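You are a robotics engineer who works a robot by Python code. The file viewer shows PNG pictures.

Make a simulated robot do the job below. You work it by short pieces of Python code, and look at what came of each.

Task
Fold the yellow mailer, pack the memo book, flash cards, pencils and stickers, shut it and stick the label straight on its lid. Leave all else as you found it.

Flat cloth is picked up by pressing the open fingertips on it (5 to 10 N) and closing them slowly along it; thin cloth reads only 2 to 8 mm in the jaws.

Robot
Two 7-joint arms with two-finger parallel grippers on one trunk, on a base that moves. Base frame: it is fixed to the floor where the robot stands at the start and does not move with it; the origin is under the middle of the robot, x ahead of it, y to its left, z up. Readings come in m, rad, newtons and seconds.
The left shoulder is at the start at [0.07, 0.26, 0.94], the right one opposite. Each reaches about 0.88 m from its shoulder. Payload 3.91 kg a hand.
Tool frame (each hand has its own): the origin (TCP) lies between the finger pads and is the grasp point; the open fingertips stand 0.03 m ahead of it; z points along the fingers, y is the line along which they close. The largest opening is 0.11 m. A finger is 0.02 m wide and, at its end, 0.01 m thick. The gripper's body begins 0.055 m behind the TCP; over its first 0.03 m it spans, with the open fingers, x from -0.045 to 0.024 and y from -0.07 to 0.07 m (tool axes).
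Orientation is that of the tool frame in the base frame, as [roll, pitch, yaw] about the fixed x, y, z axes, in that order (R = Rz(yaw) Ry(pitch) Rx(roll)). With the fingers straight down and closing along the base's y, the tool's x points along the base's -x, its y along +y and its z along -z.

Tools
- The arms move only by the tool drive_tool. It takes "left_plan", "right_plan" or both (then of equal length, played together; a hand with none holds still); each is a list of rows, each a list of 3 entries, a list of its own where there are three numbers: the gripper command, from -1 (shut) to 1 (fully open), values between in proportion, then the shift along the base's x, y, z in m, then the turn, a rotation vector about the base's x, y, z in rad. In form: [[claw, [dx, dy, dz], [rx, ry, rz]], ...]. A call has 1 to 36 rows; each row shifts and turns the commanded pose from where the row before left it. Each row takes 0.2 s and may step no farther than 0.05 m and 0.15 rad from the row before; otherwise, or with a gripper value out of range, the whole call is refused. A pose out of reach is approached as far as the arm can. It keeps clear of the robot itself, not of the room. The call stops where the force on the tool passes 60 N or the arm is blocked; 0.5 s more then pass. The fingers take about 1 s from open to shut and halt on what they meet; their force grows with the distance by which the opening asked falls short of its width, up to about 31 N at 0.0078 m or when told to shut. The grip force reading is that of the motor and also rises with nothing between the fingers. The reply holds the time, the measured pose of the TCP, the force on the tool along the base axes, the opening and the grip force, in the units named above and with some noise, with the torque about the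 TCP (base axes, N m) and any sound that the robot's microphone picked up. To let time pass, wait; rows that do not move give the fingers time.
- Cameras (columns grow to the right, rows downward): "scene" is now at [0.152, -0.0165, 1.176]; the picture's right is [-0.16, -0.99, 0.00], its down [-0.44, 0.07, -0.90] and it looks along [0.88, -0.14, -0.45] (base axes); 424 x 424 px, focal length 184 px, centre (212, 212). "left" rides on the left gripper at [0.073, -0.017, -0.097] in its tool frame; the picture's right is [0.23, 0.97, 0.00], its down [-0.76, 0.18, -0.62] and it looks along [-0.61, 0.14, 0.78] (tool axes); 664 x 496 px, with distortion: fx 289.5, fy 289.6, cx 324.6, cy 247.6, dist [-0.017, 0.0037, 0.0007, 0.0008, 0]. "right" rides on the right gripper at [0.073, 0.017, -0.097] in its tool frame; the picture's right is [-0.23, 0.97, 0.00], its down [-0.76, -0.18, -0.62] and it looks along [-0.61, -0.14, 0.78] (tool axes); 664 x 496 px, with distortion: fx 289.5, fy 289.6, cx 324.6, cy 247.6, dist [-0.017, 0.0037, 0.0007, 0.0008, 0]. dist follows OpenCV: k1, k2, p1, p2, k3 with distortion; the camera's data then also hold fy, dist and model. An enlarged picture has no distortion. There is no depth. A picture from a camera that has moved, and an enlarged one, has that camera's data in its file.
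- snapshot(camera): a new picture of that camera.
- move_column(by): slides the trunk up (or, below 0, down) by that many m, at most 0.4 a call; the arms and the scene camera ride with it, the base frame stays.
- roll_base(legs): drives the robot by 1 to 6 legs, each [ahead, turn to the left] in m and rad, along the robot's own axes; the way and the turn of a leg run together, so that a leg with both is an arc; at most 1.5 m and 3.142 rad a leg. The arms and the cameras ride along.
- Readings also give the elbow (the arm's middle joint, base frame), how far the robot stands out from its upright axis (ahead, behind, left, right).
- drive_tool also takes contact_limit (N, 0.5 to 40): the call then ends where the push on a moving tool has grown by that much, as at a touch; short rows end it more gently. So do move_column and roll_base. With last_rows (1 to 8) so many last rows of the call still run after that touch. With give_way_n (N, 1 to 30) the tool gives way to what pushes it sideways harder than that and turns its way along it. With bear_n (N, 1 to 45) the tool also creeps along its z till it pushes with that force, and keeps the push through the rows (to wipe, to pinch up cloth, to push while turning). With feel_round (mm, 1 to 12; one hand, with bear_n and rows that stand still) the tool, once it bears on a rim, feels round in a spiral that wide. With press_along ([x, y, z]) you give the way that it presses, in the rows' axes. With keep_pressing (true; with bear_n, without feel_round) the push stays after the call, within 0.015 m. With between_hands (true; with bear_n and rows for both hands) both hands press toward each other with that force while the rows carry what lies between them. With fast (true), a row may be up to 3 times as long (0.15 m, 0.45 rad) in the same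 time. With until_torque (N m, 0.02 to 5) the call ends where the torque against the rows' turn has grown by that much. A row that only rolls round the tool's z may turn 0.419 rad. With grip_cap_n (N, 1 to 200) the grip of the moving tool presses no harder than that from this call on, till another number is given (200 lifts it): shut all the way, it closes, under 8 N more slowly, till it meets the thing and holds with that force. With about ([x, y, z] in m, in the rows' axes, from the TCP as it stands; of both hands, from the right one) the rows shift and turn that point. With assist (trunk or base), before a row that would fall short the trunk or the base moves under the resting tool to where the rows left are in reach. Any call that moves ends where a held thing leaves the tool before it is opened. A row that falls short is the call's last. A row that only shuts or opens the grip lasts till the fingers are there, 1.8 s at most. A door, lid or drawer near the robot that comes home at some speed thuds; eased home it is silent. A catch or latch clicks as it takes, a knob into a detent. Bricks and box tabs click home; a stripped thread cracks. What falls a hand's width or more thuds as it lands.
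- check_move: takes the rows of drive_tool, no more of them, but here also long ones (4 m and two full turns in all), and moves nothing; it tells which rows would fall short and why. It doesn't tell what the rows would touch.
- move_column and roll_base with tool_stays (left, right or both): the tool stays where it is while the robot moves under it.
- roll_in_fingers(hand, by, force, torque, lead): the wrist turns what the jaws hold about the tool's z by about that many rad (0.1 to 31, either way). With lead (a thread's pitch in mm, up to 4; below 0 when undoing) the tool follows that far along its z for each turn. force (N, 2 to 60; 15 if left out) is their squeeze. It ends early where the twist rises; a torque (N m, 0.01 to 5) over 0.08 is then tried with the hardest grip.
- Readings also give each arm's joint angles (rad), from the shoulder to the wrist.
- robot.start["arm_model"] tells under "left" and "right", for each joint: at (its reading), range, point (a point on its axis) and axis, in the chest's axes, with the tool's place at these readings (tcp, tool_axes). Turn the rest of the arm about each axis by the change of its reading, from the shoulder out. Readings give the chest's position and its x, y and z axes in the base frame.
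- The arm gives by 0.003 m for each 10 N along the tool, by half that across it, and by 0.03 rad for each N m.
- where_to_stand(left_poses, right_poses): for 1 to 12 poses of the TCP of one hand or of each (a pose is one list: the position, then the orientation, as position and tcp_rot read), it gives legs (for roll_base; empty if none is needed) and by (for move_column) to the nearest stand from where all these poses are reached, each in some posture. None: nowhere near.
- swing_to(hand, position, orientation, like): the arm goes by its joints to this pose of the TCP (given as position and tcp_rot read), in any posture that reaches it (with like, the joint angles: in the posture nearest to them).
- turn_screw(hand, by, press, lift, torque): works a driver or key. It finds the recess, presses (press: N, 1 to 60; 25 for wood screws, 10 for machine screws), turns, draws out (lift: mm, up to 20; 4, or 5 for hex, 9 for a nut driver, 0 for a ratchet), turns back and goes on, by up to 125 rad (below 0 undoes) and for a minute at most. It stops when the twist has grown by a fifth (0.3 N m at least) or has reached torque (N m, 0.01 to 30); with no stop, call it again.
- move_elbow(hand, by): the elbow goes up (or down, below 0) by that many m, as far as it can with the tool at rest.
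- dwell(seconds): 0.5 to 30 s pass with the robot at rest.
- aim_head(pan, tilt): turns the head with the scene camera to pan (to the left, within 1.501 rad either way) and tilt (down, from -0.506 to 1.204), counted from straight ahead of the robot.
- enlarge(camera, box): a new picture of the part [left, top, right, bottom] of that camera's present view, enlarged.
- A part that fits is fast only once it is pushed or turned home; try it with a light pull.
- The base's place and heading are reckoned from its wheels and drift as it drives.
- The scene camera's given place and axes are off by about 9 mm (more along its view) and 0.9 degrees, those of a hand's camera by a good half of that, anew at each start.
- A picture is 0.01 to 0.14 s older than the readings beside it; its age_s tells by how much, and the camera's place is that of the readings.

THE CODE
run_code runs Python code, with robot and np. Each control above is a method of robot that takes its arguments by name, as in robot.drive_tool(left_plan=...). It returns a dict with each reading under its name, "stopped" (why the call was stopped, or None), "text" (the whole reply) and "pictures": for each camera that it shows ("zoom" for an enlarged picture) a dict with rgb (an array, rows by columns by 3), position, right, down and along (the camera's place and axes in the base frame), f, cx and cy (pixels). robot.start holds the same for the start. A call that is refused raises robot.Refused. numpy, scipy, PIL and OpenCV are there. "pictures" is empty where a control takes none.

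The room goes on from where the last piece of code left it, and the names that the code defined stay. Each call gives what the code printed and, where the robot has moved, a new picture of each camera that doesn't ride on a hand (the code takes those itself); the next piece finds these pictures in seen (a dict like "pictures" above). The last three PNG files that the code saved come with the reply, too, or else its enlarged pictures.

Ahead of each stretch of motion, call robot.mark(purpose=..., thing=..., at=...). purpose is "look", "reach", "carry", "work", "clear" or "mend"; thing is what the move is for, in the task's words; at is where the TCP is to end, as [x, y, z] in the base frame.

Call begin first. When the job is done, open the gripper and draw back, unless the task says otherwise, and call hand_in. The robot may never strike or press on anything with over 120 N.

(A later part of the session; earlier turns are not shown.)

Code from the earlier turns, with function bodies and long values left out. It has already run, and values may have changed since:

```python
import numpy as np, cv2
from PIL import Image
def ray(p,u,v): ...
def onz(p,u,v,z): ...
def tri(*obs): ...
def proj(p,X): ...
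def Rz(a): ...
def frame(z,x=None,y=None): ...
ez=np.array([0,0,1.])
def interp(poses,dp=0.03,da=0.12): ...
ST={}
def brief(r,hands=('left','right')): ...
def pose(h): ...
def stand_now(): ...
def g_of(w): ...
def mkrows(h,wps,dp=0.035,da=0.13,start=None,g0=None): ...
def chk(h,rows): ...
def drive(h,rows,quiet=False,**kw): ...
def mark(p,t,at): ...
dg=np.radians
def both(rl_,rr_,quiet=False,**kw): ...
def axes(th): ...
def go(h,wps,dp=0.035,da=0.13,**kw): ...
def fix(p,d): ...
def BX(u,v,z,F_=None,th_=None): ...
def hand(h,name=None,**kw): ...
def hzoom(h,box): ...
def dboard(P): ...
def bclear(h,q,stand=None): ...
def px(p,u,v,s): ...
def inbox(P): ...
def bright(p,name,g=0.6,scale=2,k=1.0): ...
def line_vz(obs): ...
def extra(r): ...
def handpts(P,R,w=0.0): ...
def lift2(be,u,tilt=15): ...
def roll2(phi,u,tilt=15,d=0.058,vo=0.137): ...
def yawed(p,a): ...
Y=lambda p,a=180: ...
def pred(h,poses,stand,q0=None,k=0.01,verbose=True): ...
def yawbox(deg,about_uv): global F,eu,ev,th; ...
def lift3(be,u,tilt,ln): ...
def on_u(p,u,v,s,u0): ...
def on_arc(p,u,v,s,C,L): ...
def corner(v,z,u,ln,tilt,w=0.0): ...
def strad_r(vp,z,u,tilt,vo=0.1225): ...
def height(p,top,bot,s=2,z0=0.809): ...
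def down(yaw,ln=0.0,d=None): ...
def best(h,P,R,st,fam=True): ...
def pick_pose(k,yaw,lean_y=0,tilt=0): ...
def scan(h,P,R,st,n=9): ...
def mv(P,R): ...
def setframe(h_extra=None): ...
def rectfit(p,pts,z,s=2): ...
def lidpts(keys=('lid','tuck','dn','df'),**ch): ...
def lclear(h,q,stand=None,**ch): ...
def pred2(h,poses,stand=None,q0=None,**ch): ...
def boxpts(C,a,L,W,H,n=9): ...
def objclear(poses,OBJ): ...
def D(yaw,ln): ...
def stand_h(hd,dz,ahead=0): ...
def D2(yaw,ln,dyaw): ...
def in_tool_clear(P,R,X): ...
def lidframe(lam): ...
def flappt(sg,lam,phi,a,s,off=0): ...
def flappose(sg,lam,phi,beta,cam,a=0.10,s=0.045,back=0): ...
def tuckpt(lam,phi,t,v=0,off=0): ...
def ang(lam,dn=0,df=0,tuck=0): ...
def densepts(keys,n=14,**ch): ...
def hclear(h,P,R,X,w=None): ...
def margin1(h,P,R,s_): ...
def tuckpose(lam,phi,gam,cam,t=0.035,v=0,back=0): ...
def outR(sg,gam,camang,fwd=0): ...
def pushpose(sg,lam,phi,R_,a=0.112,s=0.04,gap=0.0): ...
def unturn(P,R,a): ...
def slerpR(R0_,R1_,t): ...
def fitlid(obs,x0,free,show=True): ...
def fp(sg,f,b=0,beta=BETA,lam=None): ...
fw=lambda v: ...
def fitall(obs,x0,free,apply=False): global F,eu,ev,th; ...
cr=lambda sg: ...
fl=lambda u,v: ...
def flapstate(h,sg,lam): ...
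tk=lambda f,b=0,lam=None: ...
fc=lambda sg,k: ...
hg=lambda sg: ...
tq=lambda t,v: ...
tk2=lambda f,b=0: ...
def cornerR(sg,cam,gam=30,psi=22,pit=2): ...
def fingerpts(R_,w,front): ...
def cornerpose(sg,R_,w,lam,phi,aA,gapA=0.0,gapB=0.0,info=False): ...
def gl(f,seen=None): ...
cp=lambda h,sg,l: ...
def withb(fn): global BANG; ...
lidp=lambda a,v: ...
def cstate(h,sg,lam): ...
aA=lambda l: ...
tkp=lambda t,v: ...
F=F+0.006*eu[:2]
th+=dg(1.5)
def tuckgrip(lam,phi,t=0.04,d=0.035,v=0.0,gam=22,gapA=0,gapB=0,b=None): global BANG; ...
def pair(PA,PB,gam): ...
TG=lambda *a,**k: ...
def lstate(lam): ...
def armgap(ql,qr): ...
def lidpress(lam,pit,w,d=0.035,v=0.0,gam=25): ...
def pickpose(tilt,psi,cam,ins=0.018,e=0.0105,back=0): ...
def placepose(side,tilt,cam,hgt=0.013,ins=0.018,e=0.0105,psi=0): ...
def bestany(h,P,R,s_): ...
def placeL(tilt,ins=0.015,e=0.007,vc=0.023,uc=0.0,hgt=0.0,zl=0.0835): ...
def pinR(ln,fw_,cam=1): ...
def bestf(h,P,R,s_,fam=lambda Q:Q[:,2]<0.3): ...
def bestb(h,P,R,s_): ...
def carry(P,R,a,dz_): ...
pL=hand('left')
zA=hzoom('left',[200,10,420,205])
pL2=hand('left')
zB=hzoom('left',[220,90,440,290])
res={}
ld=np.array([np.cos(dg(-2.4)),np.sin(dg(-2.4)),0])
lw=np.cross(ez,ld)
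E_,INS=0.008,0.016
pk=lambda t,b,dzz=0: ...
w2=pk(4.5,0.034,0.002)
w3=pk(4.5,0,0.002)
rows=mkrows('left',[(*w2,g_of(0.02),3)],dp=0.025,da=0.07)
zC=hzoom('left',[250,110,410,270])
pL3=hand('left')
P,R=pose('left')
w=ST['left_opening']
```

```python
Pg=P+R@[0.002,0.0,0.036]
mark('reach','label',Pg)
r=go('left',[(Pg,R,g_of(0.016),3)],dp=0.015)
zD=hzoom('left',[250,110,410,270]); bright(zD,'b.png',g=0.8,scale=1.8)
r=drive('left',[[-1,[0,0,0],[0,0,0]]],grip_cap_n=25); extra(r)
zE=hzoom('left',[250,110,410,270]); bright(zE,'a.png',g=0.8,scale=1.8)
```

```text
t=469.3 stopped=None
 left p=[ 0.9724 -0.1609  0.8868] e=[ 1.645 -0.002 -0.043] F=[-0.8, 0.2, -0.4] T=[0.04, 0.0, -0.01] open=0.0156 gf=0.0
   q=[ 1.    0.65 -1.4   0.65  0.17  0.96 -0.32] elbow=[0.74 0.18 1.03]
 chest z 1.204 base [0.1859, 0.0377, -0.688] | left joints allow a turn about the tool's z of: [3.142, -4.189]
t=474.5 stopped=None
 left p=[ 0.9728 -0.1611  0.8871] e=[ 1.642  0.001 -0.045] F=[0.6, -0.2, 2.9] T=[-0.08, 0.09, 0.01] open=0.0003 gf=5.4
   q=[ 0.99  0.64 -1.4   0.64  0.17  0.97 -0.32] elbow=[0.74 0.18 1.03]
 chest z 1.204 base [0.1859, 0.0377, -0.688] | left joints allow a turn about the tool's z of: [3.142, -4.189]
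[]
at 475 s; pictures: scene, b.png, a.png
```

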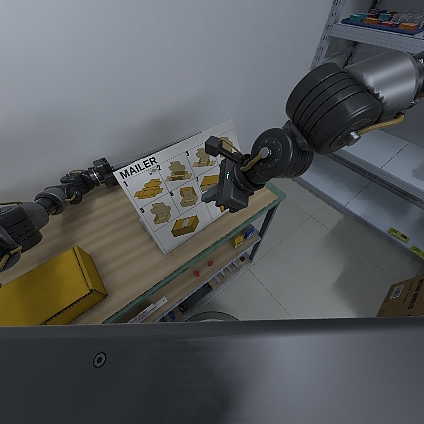

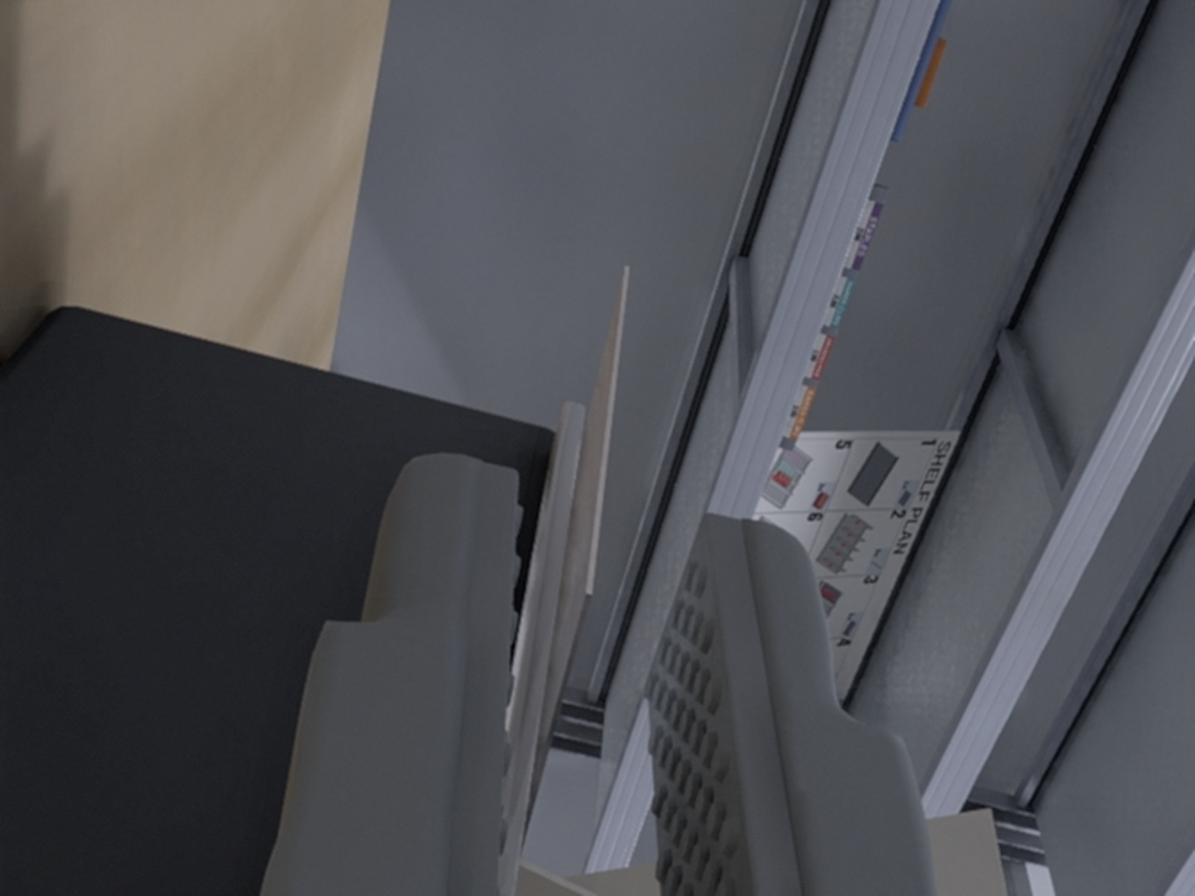

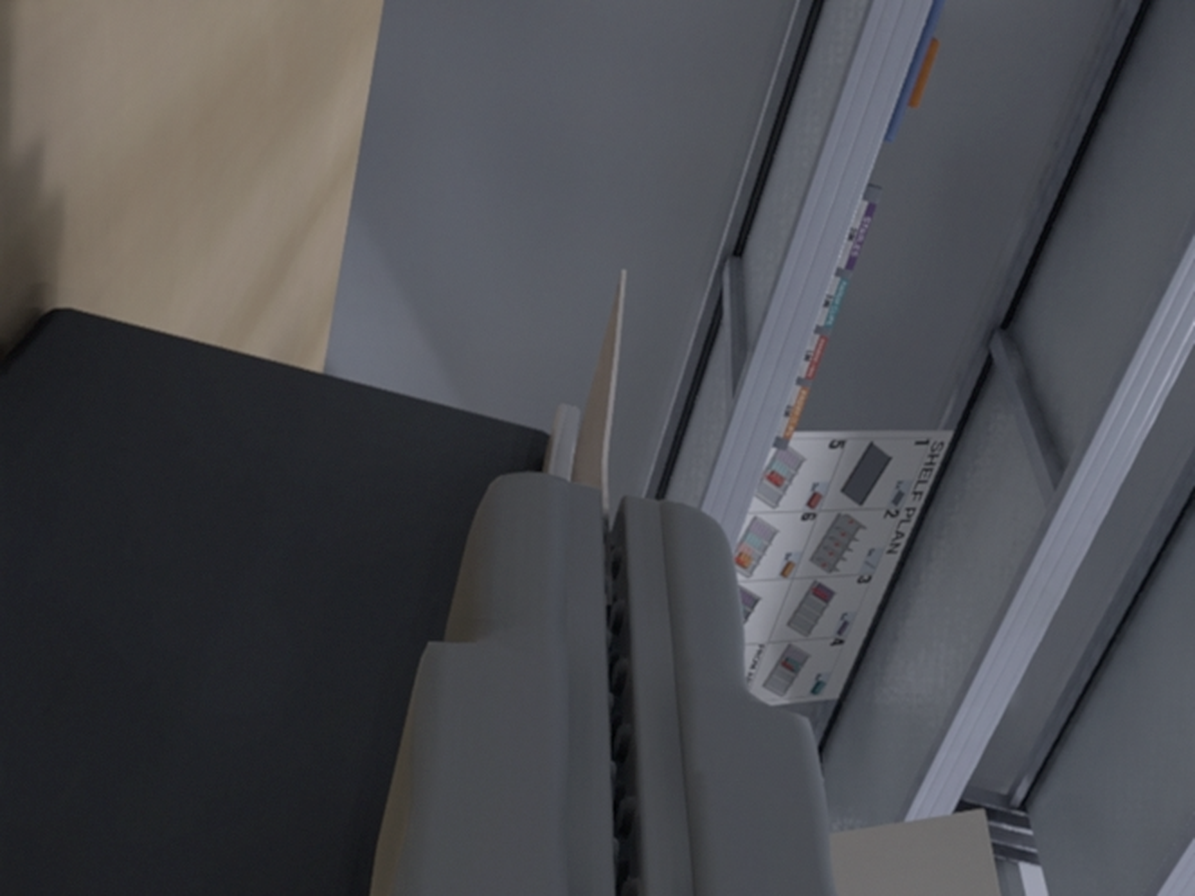

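```python
P,R=pose('left')
mark('carry','label',placeL(30)[0])
r=go('left',[(P+0.025*ez+0.004*ld,R,-1,4)],contact_limit=12,grip_cap_n=200); extra(r)
pL4=hand('left'); bright(pL4,'a.png',g=0.8,scale=1.5); zF=hzoom('left',[230,110,410,290]); bright(zF,'b.png',g=0.8,scale=1.8)
```

```text
t=476.1 stopped=None
 left p=[ 0.9773 -0.1596  0.913 ] e=[ 1.647 -0.001 -0.045] F=[0.4, -0.6, 0.3] T=[0.0, -0.03, 0.02] open=0.0003 gf=4.8
   q=[ 1.04  0.7  -1.42  0.74  0.15  0.92 -0.3 ] elbow=[0.75 0.19 1.05]
 chest z 1.204 base [0.1859, 0.0377, -0.688] | left joints allow a turn about the tool's z of: [3.316, -4.189]
[]
at 476 s; pictures: scene, a.png, b.png
```

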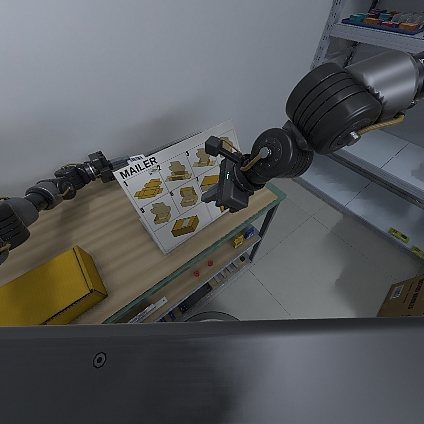

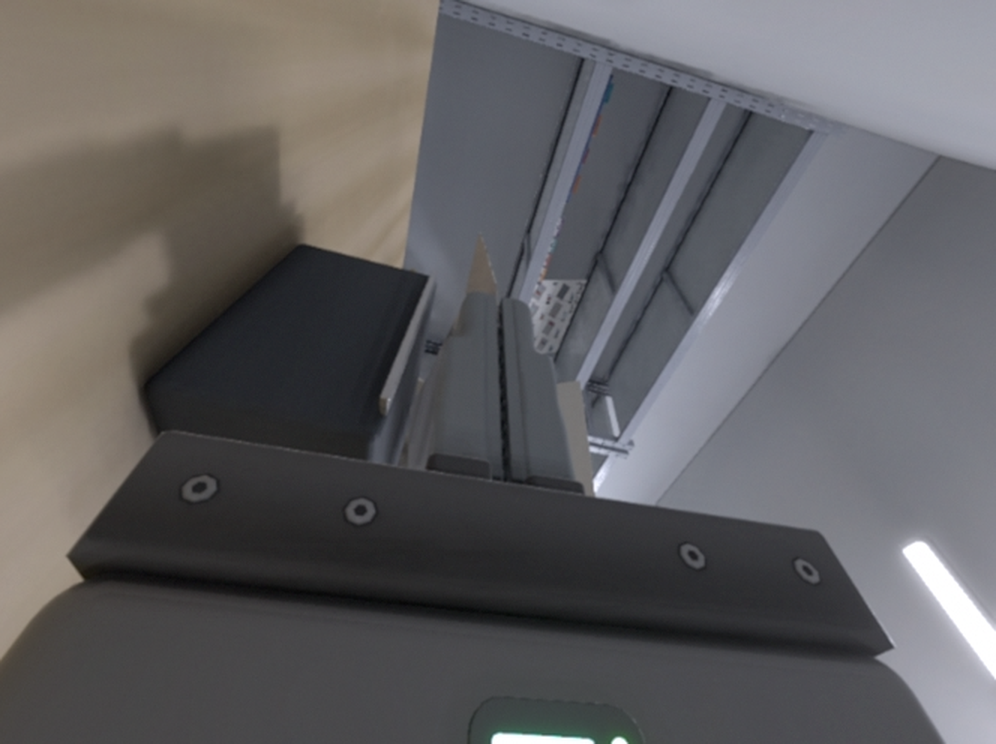

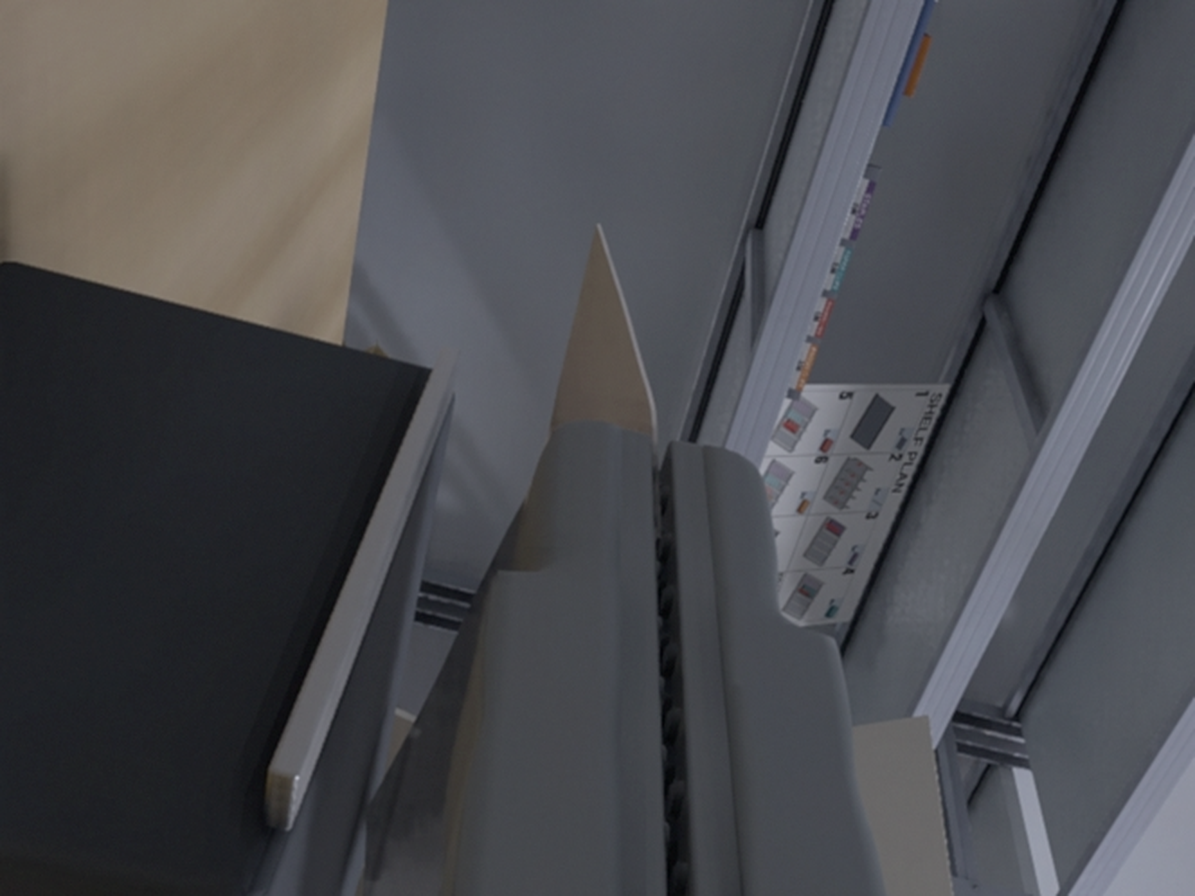

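```python
z=robot.enlarge(camera='scene',box=[95,135,165,195])['pictures']['zoom']; bright(z,'a.png',g=0.9,scale=2.4)
zG=hzoom('left',[290,145,370,215]); bright(zG,'b.png',g=0.8,scale=1.8)
P,R=pose('left')
def on_tool_x(p_,u,v,s,x0,P=None,R=None):
    if P is None: P,R=pose('left')
    o,d=ray(*px(p_,u,v,s)); o=(o-P)@R; d=d@R; return o+d*(x0-o[0])/d[0]
print([np.round(on_tool_x(zF,*q_,1.8,0.008),4) for q_ in [(656,440),(651,400),(625,310),(598,225)]])
```

```text
[array([ 0.008 , -0.0005,  0.0308]), array([ 0.008 , -0.0009,  0.0394]), array([ 0.008 , -0.0038,  0.0611]), array([ 0.008 , -0.0074,  0.0861])]
at 476 s; pictures: a.png, b.png
```

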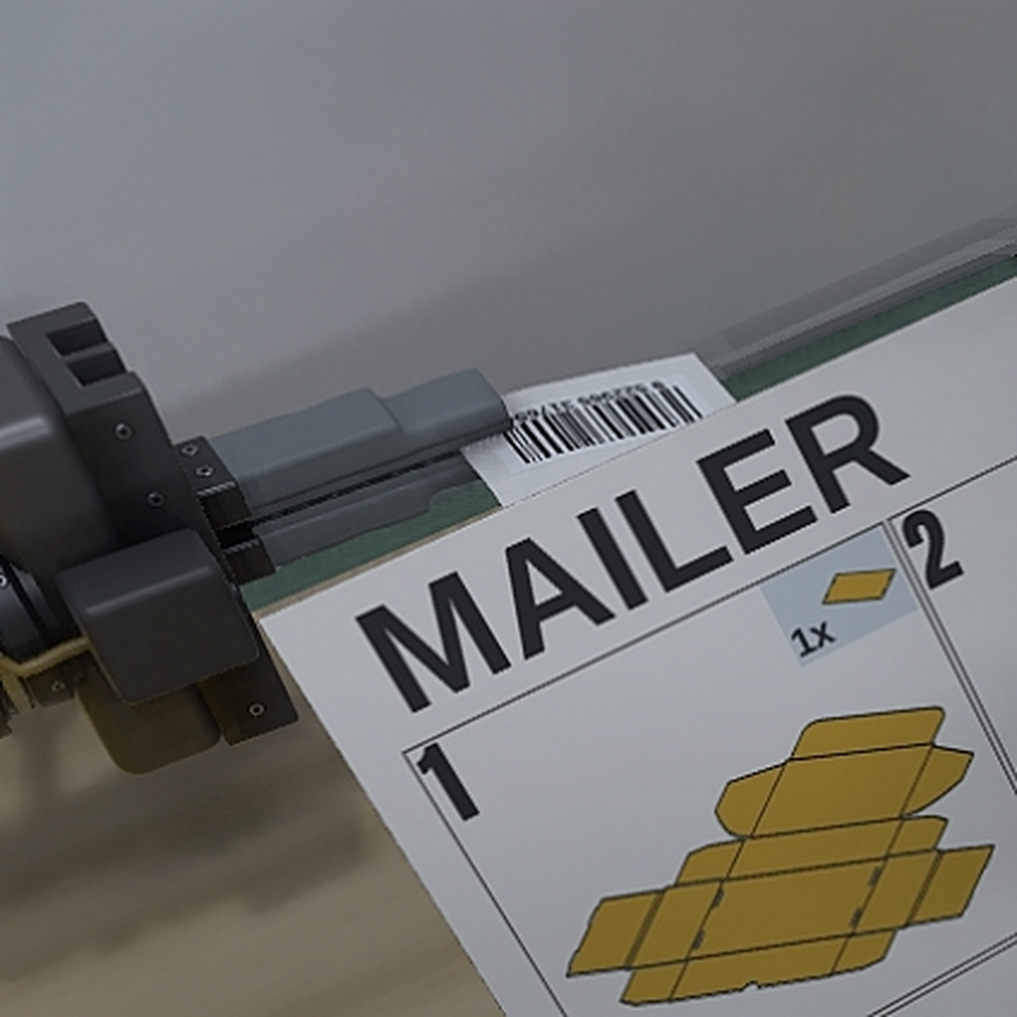

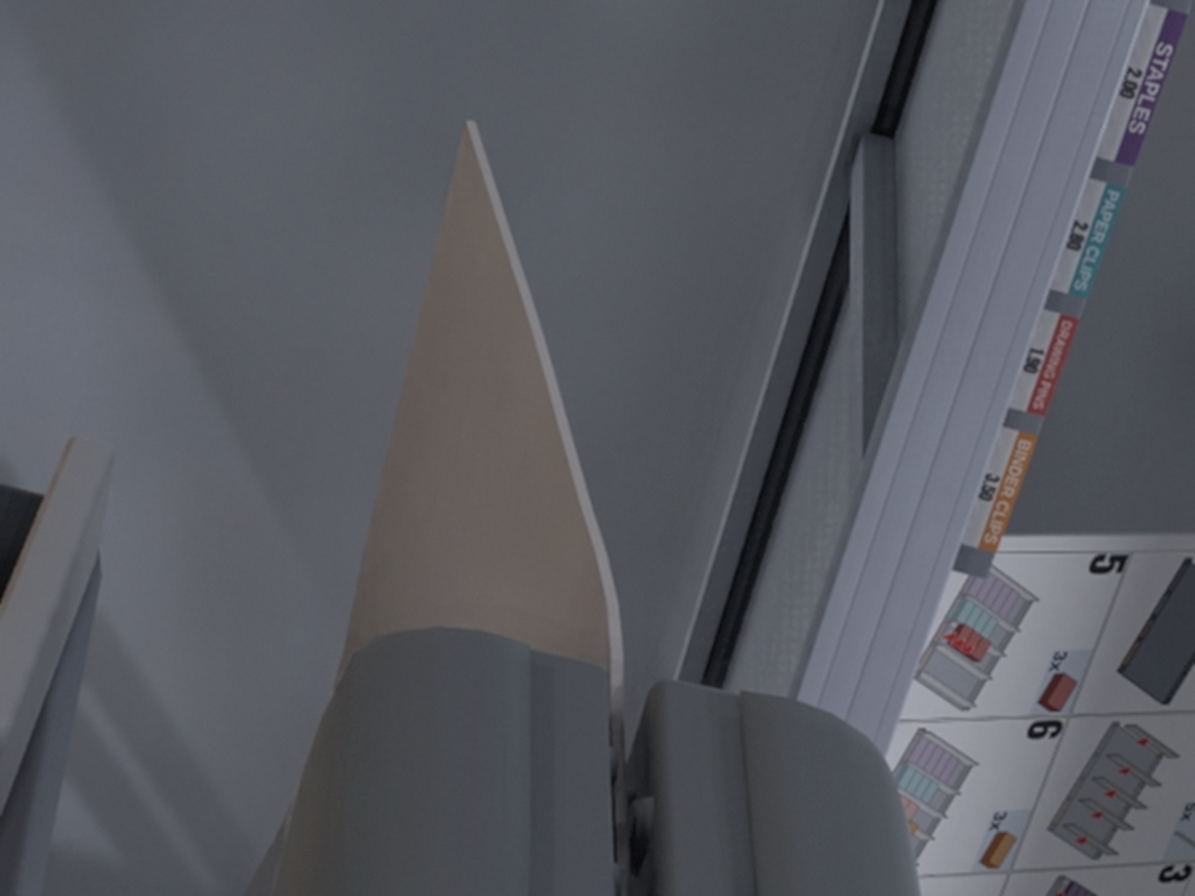

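```python
HD2=0.06; st=stand_now(); C0=np.array([st[0],st[1],0]); dh=HD2-st[2]
P,R=pose('left')
LABT=np.array([[x,y,z] for x in np.linspace(0.008,-0.106,8) for y,z in ((0,0.013),(-0.001,0.04),(-0.008,0.089),(-0.02,0.085))])
Rc=pickpose(26,14,1)[1]; Pc=np.array([0.90,-0.035,1.0])
wl=[(P+0.035*ez+0.02*lw,pickpose(12,3,1)[1]),(Pc,Rc)]
q=pred2('left',wl)
path,_=interp([(P,R)]+wl,dp=0.01)
print('label to board',min(dboard(a+LABT@b.T).min() for a,b in path),'label lowest',[round((a+LABT@b.T)[:,2].min(),3) for a,b in path[:5]])
print('turn',[(round(dboard((lambda a,b:a+LABT@b.T)(*carry(Pc,Rc,t_,0))).min(),3),bclear('right',np.array(ST['right_joint angles']),(st[0],st[1],st[2]+t_,st[3]))[0]) for t_ in np.linspace(0,dh,6)])
print('after turn',np.round(carry(Pc,Rc,dh,0)[0],3))
rows=mkrows('left',[(a,b,-1) for a,b in wl],dp=0.025,da=0.08); chk('left',rows)
```

```text
1 [ 1.2   0.82 -1.57  0.91  0.02  0.85 -0.3 ] elbow [0.77 0.23 1.1 ] board (0.239, 3) lid (0.107, 14)
2 [ 1.56  1.16 -1.85  1.43 -0.35  0.8  -0.46] elbow [0.76 0.34 1.19] board (0.212, 21) lid (0.198, 14)
least: board (0.212, 3) lid (0.056, 14) err 0.000
label to board 0.12888829352166054 label lowest [np.float64(0.886), np.float64(0.891), np.float64(0.896), np.float64(0.901), np.float64(0.906)]
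turn [(np.float64(0.129), 0.191), (np.float64(0.171), 0.151), (np.float64(0.234), 0.118), (np.float64(0.305), 0.092), (np.float64(0.377), 0.08), (np.float64(0.449), 0.107)]
after turn [0.76 0.47 1.  ]
check left 8 : every row is in reach
at 476 s; pictures: scene
```

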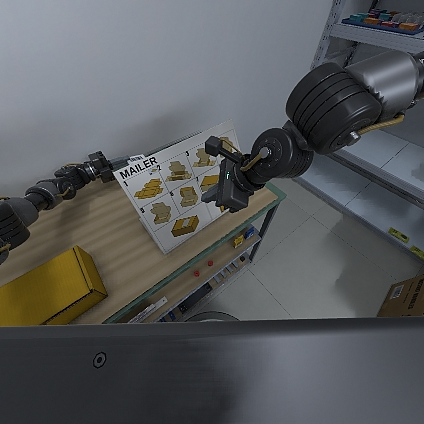

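```python
Pc=np.array([0.915,-0.115,1.0]); wl=[(P+0.035*ez+0.01*lw,pickpose(11,3,1)[1]),(Pc,Rc)]
path,_=interp([(P,R)]+wl,dp=0.01); print('label to board',min(dboard(a+LABT@b.T).min() for a,b in path)); pred2('left',wl)
rows=mkrows('left',[(a,b,-1) for a,b in wl],dp=0.025,da=0.08)
if 'every row is in reach' in chk('left',rows):
    r=drive('left',rows); extra(r)
    if not r['stopped']:
        r=brief(robot.roll_base(legs=[[0,float(dh)]]))
pL=hand('left','a.png'); pR=hand('right','b.png')
```

```text
label to board 0.13703024883238205
1 [ 1.19  0.8  -1.56  0.89  0.03  0.86 -0.29] elbow [0.77 0.22 1.1 ] board (0.232, 3) lid (0.103, 14)
2 [ 1.54  0.97 -1.84  1.28 -0.29  0.78 -0.38] elbow [0.78 0.27 1.19] board (0.202, 22) lid (0.196, 14)
least: board (0.202, 22) lid (0.056, 14) err 0.000
check left 7 : every row is in reach
t=478.1 stopped=None
 left p=[ 0.9163 -0.1152  0.9985] e=[ 2.026 -0.001 -0.281] F=[0.1, 0.4, -0.2] T=[0.0, 0.01, 0.0] open=0.0003 gf=5.1
   q=[ 1.55  0.97 -1.87  1.28 -0.26  0.78 -0.37] elbow=[0.78 0.27 1.19]
 chest z 1.204 base [0.1859, 0.0377, -0.688] | left joints allow a turn about the tool's z of: [2.967, -4.014]
[]
t=480.6 stopped=None
 left p=[0.8297 0.4147 0.9985] e=[ 2.026 -0.001  0.453] F=[0.4, 0.5, -0.9] T=[0.02, 0.0, 0.0] open=0.0003 gf=5.3
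   q=[ 1.55  0.97 -1.87  1.28 -0.27  0.78 -0.37] elbow=[0.47 0.61 1.19]
 right p=[0.5974 0.0501 1.0658] e=[ 2.88  -0.645  1.627] F=[0.1, 0.8, 0.5] T=[0.0, 0.03, 0.02] open=0.0001 gf=23.6
   q=[ 1.98  0.4  -1.79  2.37 -0.78 -0.28 -1.11] elbow=[ 0.6  -0.32  1.34]
 chest z 1.204 base [0.1869, 0.0383, 0.044]
at 481 s; pictures: scene, a.png, b.png
```

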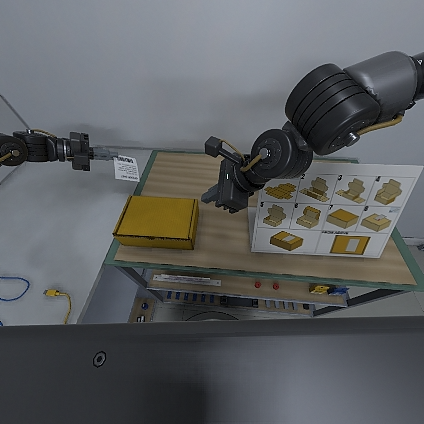

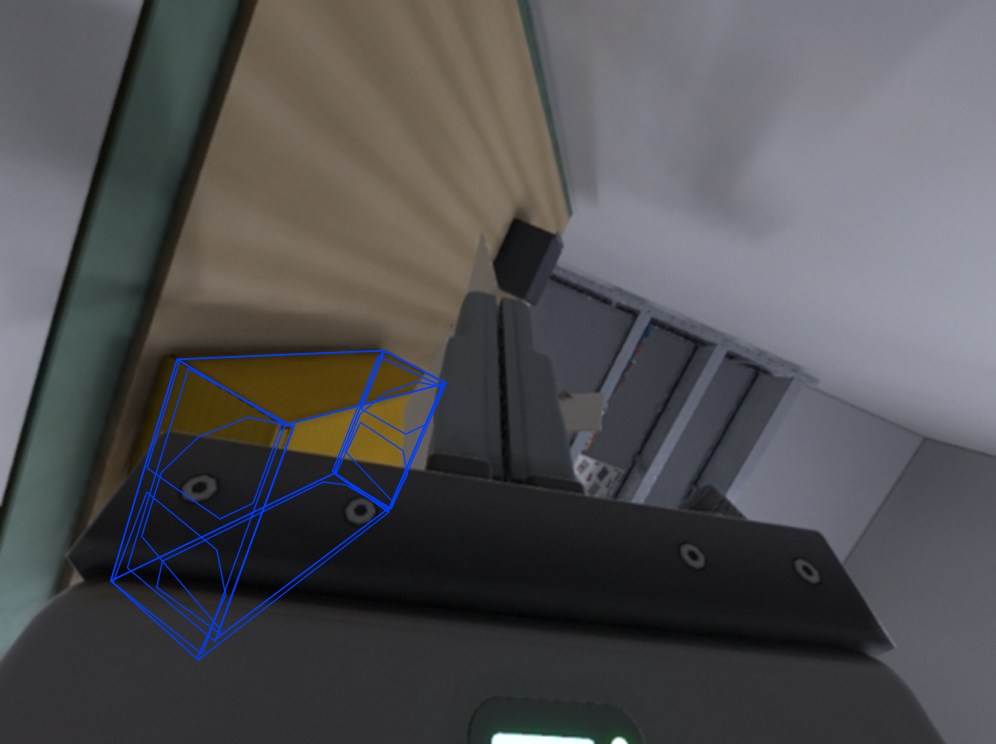

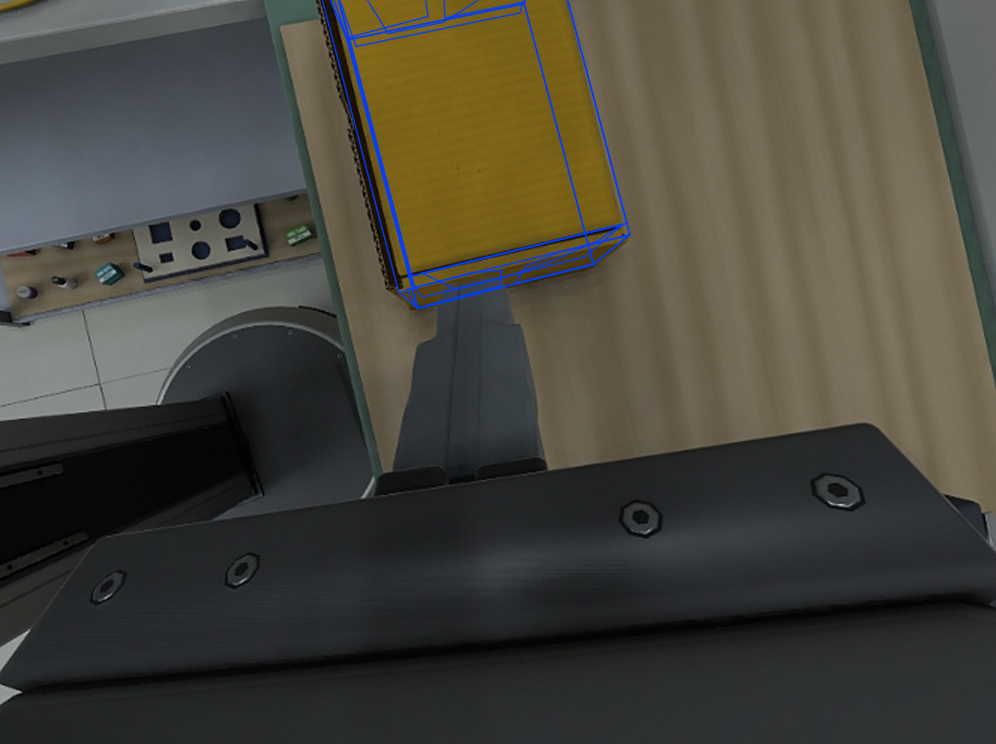

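```python
zb=robot.enlarge(camera='scene',box=[315,222,385,265])['pictures']['zoom']; bright(zb,'a.png',g=1,scale=2.4)
zs=robot.enlarge(camera='scene',box=[85,135,210,260])['pictures']['zoom']; bright(zs,'b.png',g=0.7,scale=2.6)
zR=hzoom('right',[195,0,445,215]); bright(zR,'c.png',g=0.6,scale=1.8)
```

```text
at 481 s; pictures: a.png, b.png, c.png
```

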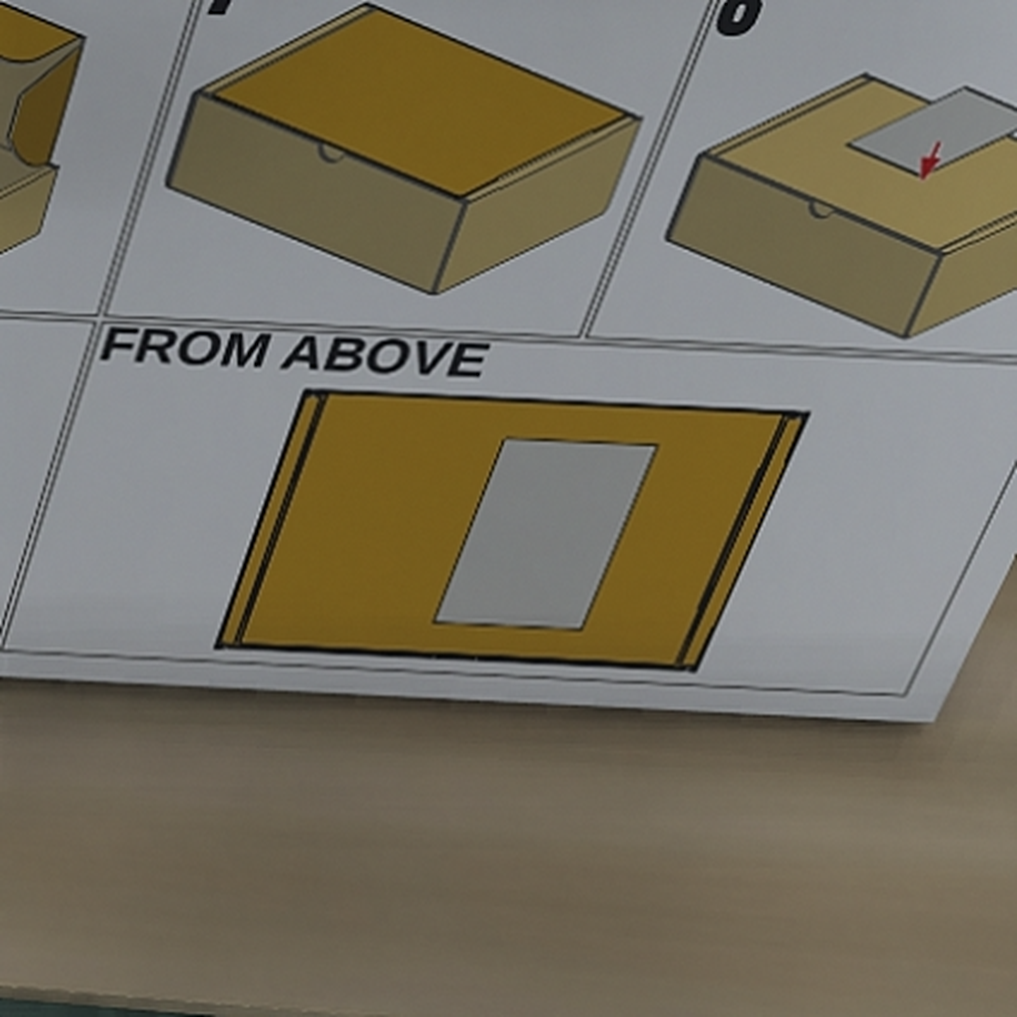

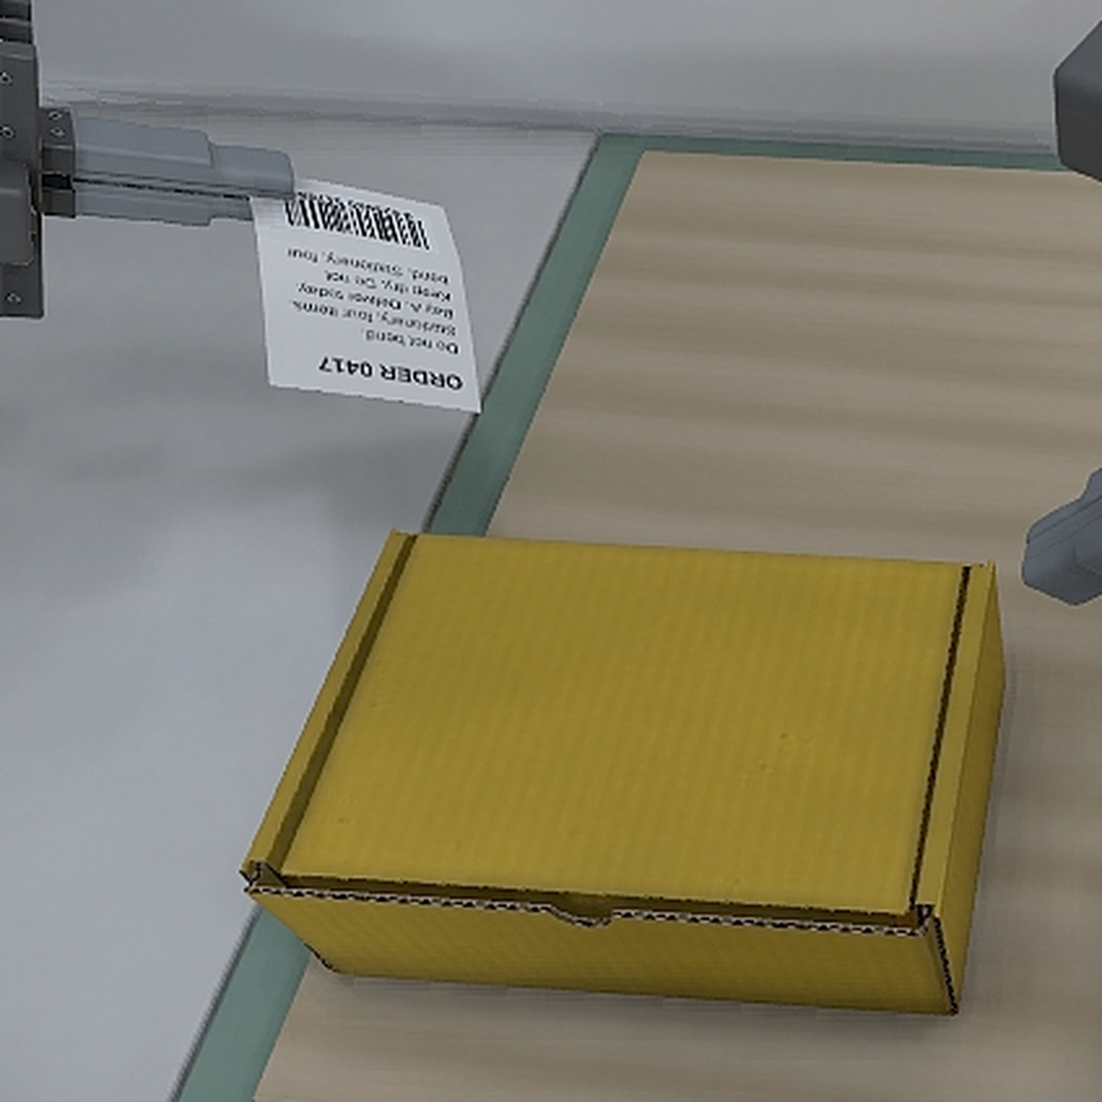

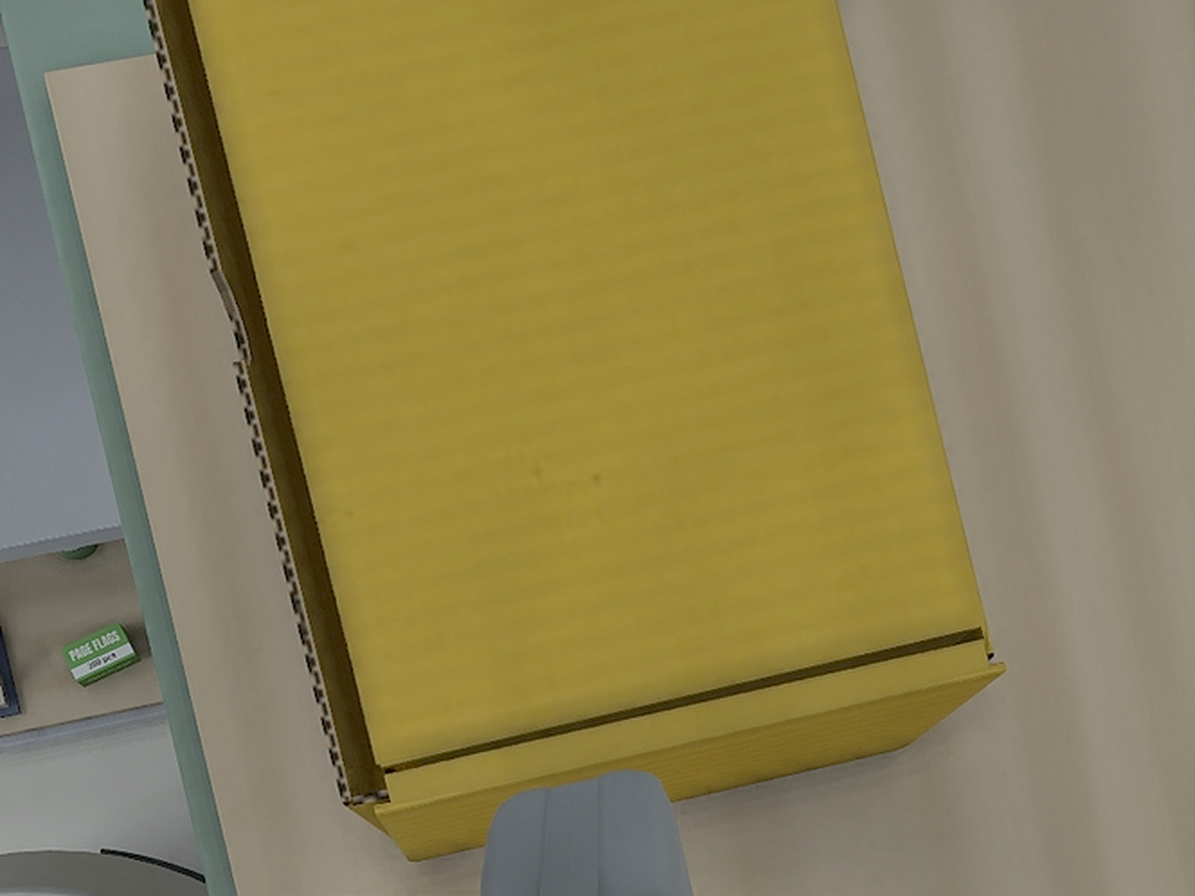

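```python
Hh=cv2.getPerspectiveTransform(np.float32([(306,391),(809,413),(696,671),(216,647)]),np.float32([(-0.124,-0.081),(0.124,-0.081),(0.124,0.081),(-0.124,0.081)]))
Lq=cv2.perspectiveTransform(np.float32([[(504,438),(657,445),(582,630),(434,622)]]),Hh)[0]; print('label (v,u)',np.round(Lq,4),Lq.mean(0))
zl=0.8945
Q=[onz(*px(zR,*q_,1.8),zl) for q_ in [(377,767),(983,626),(837,0),(191,0)]]; print(np.round(Q,4))
print('front edge dir',np.degrees(np.arctan2(*(Q[3]-Q[0])[1::-1]))-90,'back',np.degrees(np.arctan2(*(Q[2]-Q[1])[1::-1]))-90,'right',np.degrees(np.arctan2(*(Q[1]-Q[0])[1::-1])),'len',np.linalg.norm(Q[1]-Q[0]))
S4=np.array([onz(*px(zs,*q_,2.6),zl) for q_ in [(909,912),(962,566),(417,535),(283,873)]]); print(np.round(S4,4),np.round(S4.mean(0),4))
print('scene dirs',np.round([np.degrees(np.arctan2(*(S4[3]-S4[0])[1::-1]))-90,np.degrees(np.arctan2(*(S4[2]-S4[1])[1::-1]))-90,np.degrees(np.arctan2(*(S4[1]-S4[0])[1::-1])),np.degrees(np.arctan2(*(S4[2]-S4[3])[1::-1]))],2),np.linalg.norm(S4[3]-S4[0]),np.linalg.norm(S4[1]-S4[0]))
print('front wall top',np.round([onz(*px(zR,*q_,1.8),0.891) for q_ in [(347,800),(153,0)]],4),'bottom corner',np.round(onz(*px(zR,412,860,1.8),0.8105),4),np.round(onz(*px(zR,905,747,1.8),0.8105),4))
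print(F,np.degrees(th))
```

```text
label (v,u) [[-0.0184 -0.0581]
 [ 0.0574 -0.058 ]
 [ 0.0582  0.0584]
 [-0.0177  0.0579]] [0.0199 0.    ]
[[0.5727 0.1249 0.8945]
 [0.7273 0.1185 0.8945]
 [0.7363 0.2784 0.8945]
 [0.5825 0.3138 0.8945]]
front edge dir -2.944117158557617 back -3.221936564614552 right -2.380674222206989 len 0.15472104793527564
[[0.5733 0.1225 0.8945]
 [0.727  0.1171 0.8945]
 [0.7373 0.3384 0.8945]
 [0.5826 0.3421 0.8945]] [0.655  0.23   0.8945]
scene dirs [-2.44 -2.68 -2.01 -1.39] 0.21986267323966815 0.15378112065056823
front wall top [[0.5633 0.12   0.891 ]
 [0.5736 0.319  0.891 ]] bottom corner [0.5698 0.1157 0.8105] [0.7311 0.1075 0.8105]
[0.6572 0.2321] -181.72016995303312
at 481 s; pictures: none, as the robot has not moved
```

```python
F=np.array([0.655,0.231]); th=dg(-182.5); eu,ev=axes(th); ZLID=0.0836
P,R=pose('left')
FRt=np.array([0.008,-0.0074,0.0861]); W=P+R@FRt
o,d=ray(*px(zs,442,206,2.6)); off=W-(o+d*((W-o)@d)); print('scene offset',np.round(off,4)); zsf=fix(zs,off)
def on_tool(p_,u,v,s,k,val):
    o,d=ray(*px(p_,u,v,s)); o=(o-P)@R; d=d@R; return np.round(o+d*(val-o[k])/d[k],4)
def at_dist(p_,u,v,s,C,L):
    o,d=ray(*px(p_,u,v,s)); o=(o-P)@R; d=d@R; b=(o-C)@d; disc=b*b-((o-C)@(o-C)-L*L)
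    return [np.round(o+d*(-b+k*np.sqrt(max(disc,0))),4) for k in (-1,1)]
print('NR',at_dist(zsf,480,412,2.6,FRt,0.1135)); print('NL',at_dist(zsf,269,385,2.6,np.array([0.008,0,0.013]),0.1135))
print('left edge at finger',on_tool(zsf,250,199,2.6,1,0.0))
print('right edge kink',at_dist(zsf,457,250,2.6,FRt,0.03))
zL=hzoom('left',[250,140,350,320]); bright(zL,'a.png',g=0.7,scale=1.8)
for X in ([-0.104,-0.02,0.013],[-0.104,-0.03,0.087]): print(np.round((proj(zL,np.array([P+R@X]))+.5)*1.8))
```

```text
scene offset [-0.0016  0.0067  0.0026]
NR [array([-0.104 , -0.0256,  0.0821]), array([ 0.0059, -0.1165,  0.1172])]
NL [array([-0.104 , -0.0173,  0.0076]), array([ 0.0129, -0.1124,  0.0281])]
left edge at finger [-0.0134  0.      0.011 ]
right edge kink [array([-0.022 , -0.008 ,  0.0866]), array([ 0.016 , -0.0341,  0.0973])]
[[ 412. 1033.]]
[[425. 650.]]
at 481 s; pictures: a.png
```

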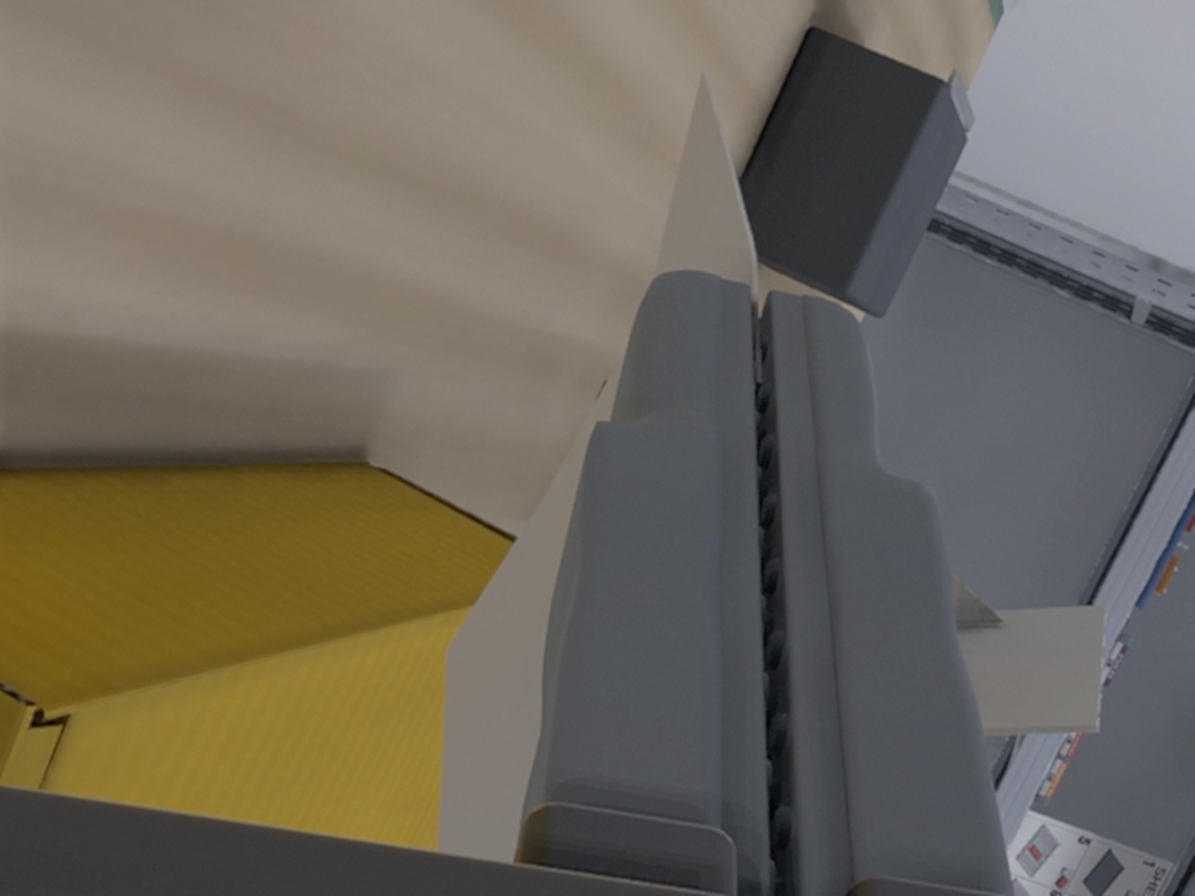

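```python
VC=0.020
def RLab(tilt,yaw=0):
    z=np.cos(dg(tilt))*ev-np.sin(dg(tilt))*ez; return Rz(dg(yaw))@frame(z,x=-eu)
NRt=np.array([-0.104,-0.0256,0.082])
R1=RLab(30); print('tool y is up:',R1[2,1])
P1=BX(0.057,VC+0.038,ZLID)-R1@NRt
R2=RLab(38); P2=BX(-0.049,VC-0.010,ZLID+0.009)-0.038*R2[:,2]
print(np.round(inbox(P1),4),np.round(inbox(P2),4))
Rpin=pinR(28,0,-1); WP=0.045
def pinpose(u,v,hgt,R_=None):
    R_=Rpin if R_ is None else R_; k=-np.sign(R_[2,0])
    return BX(u,v,ZLID+hgt)-R_@[k*0.008,0,0.029],R_
P,R=pose('left')
wl=[((P+P1)/2+0.035*ez,slerpR(R,R1,0.6),-1),(P1+0.016*ez,R1,-1)]
wr=[(*pinpose(0.014,0.095,0.06),g_of(WP))]
ql=pred2('left',wl); qr=pred2('right',wr); print(armgap(ql,qr))
ql2=pred2('left',[(P1,R1),(P2,R2)],q0=ql); qr2=pred2('right',[wr[0],pinpose(0.014,0.038,0.0)],q0=qr); print(armgap(ql2,qr2))
rl=mkrows('left',wl,dp=0.022,da=0.07); rr=mkrows('right',[wr[0]+(len(rl),)],dp=0.03,da=0.1)
t=both(rl,rr,check=True)
```

```text
tool y is up: 0.8660254037844388
[-0.047  -0.0002  0.1468] [-0.049  -0.0199  0.116 ]
1 [ 1.65  0.95 -1.92  1.53 -0.38  0.78 -0.46] elbow [0.48 0.6  1.21] board (0.435, 21) lid (0.111, 19)
2 [ 1.59  0.86 -1.92  1.73 -0.37  0.64 -0.51] elbow [0.5  0.58 1.2 ] board (0.336, 21) lid (0.053, 19)
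least: board (0.336, 21) lid (0.053, 19) err 0.000
1 [ 1.81  0.13 -1.85  1.88 -0.79  0.01 -1.27] elbow [ 0.64 -0.22  1.28] board (0.098, 13) lid (0.135, 20)
least: board (0.097, 13) lid (0.135, 20) err 0.000
(0.091, (np.int64(21), np.int64(23)))
1 [ 1.59  0.82 -1.99  1.69 -0.45  0.58 -0.6 ] elbow [0.51 0.57 1.2 ] board (0.346, 21) lid (0.019, 19)
least: board (0.337, 21) lid (0.019, 19) err 0.000
1 [ 1.68 -0.03 -1.9   1.68 -0.76 -0.04 -1.34] elbow [ 0.64 -0.16  1.24] board (0.069, 11) lid (0.069, 22)
least: board (0.069, 11) lid (0.069, 22) err 0.000
(0.044, (np.int64(21), np.int64(23)))
check both 12 every row is in reach
at 481 s; pictures: scene
```

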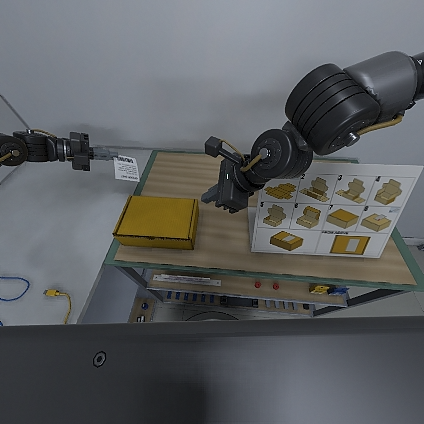

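```python
mark('carry','label',P2)
r=both(rl,rr); extra(r)
def drawq(p_,name,quads,scale=1.5,g=0.7):
    im=np.clip((p_['rgb']/255.0)**g*255,0,255).astype(np.uint8); im=cv2.resize(im,None,fx=scale,fy=scale,interpolation=cv2.INTER_CUBIC)
    for Q_,c in quads:
        W=np.concatenate([np.linspace(Q_[i],Q_[(i+1)%len(Q_)],6) for i in range(len(Q_))])
        if (((W-p_['position'])@p_['along'])<0.02).any(): continue
        cv2.polylines(im,[np.round(((proj(p_,W)+0.5)*scale-0.5)*8).astype(np.int32)],True,c,1,cv2.LINE_AA,3)
    Image.fromarray(im).save(name)
QS=lambda:[([BX(u,v,ZLID) for u,v in ((0.057,VC+.038),(0.057,VC-.038),(-0.057,VC-.038),(-0.057,VC+.038))],(255,0,0)),([BX(u,v,ZLID) for u,v in ((0.0775,.11),(0.0775,-.11),(-0.0775,-.11),(-0.0775,.11))],(0,60,255))]
pR=hand('right'); drawq(pR,'a.png',QS()); pL=hand('left'); drawq(pL,'b.png',QS())
zs=robot.enlarge(camera='scene',box=[105,165,210,255])['pictures']['zoom']; drawq(zs,'c.png',QS(),scale=2.6)
```

```text
t=483.9 stopped=None
 left p=[0.7025 0.2277 0.9731] e=[ 2.092 -0.001 -0.047] F=[-0.4, -0.2, 0.7] T=[0.02, 0.02, 0.03] open=0.0003 gf=4.9
   q=[ 1.6   0.85 -1.95  1.73 -0.35  0.64 -0.5 ] elbow=[0.5  0.58 1.2 ]
 right p=[0.6355 0.1304 0.9856] e=[-3.14  -0.486  1.526] F=[-0.1, 0.1, -0.4] T=[-0.01, 0.0, 0.0] open=0.0451 gf=0.0
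   q=[ 1.81  0.13 -1.84  1.88 -0.8   0.02 -1.26] elbow=[ 0.64 -0.22  1.28]
 chest z 1.204 base [0.1869, 0.0383, 0.043] | left joints allow a turn about the tool's z of: [2.618, -3.665] | right joints allow a turn about the tool's z of: [4.363, -1.92]
[]
at 484 s; pictures: scene, a.png, b.png, c.png
```

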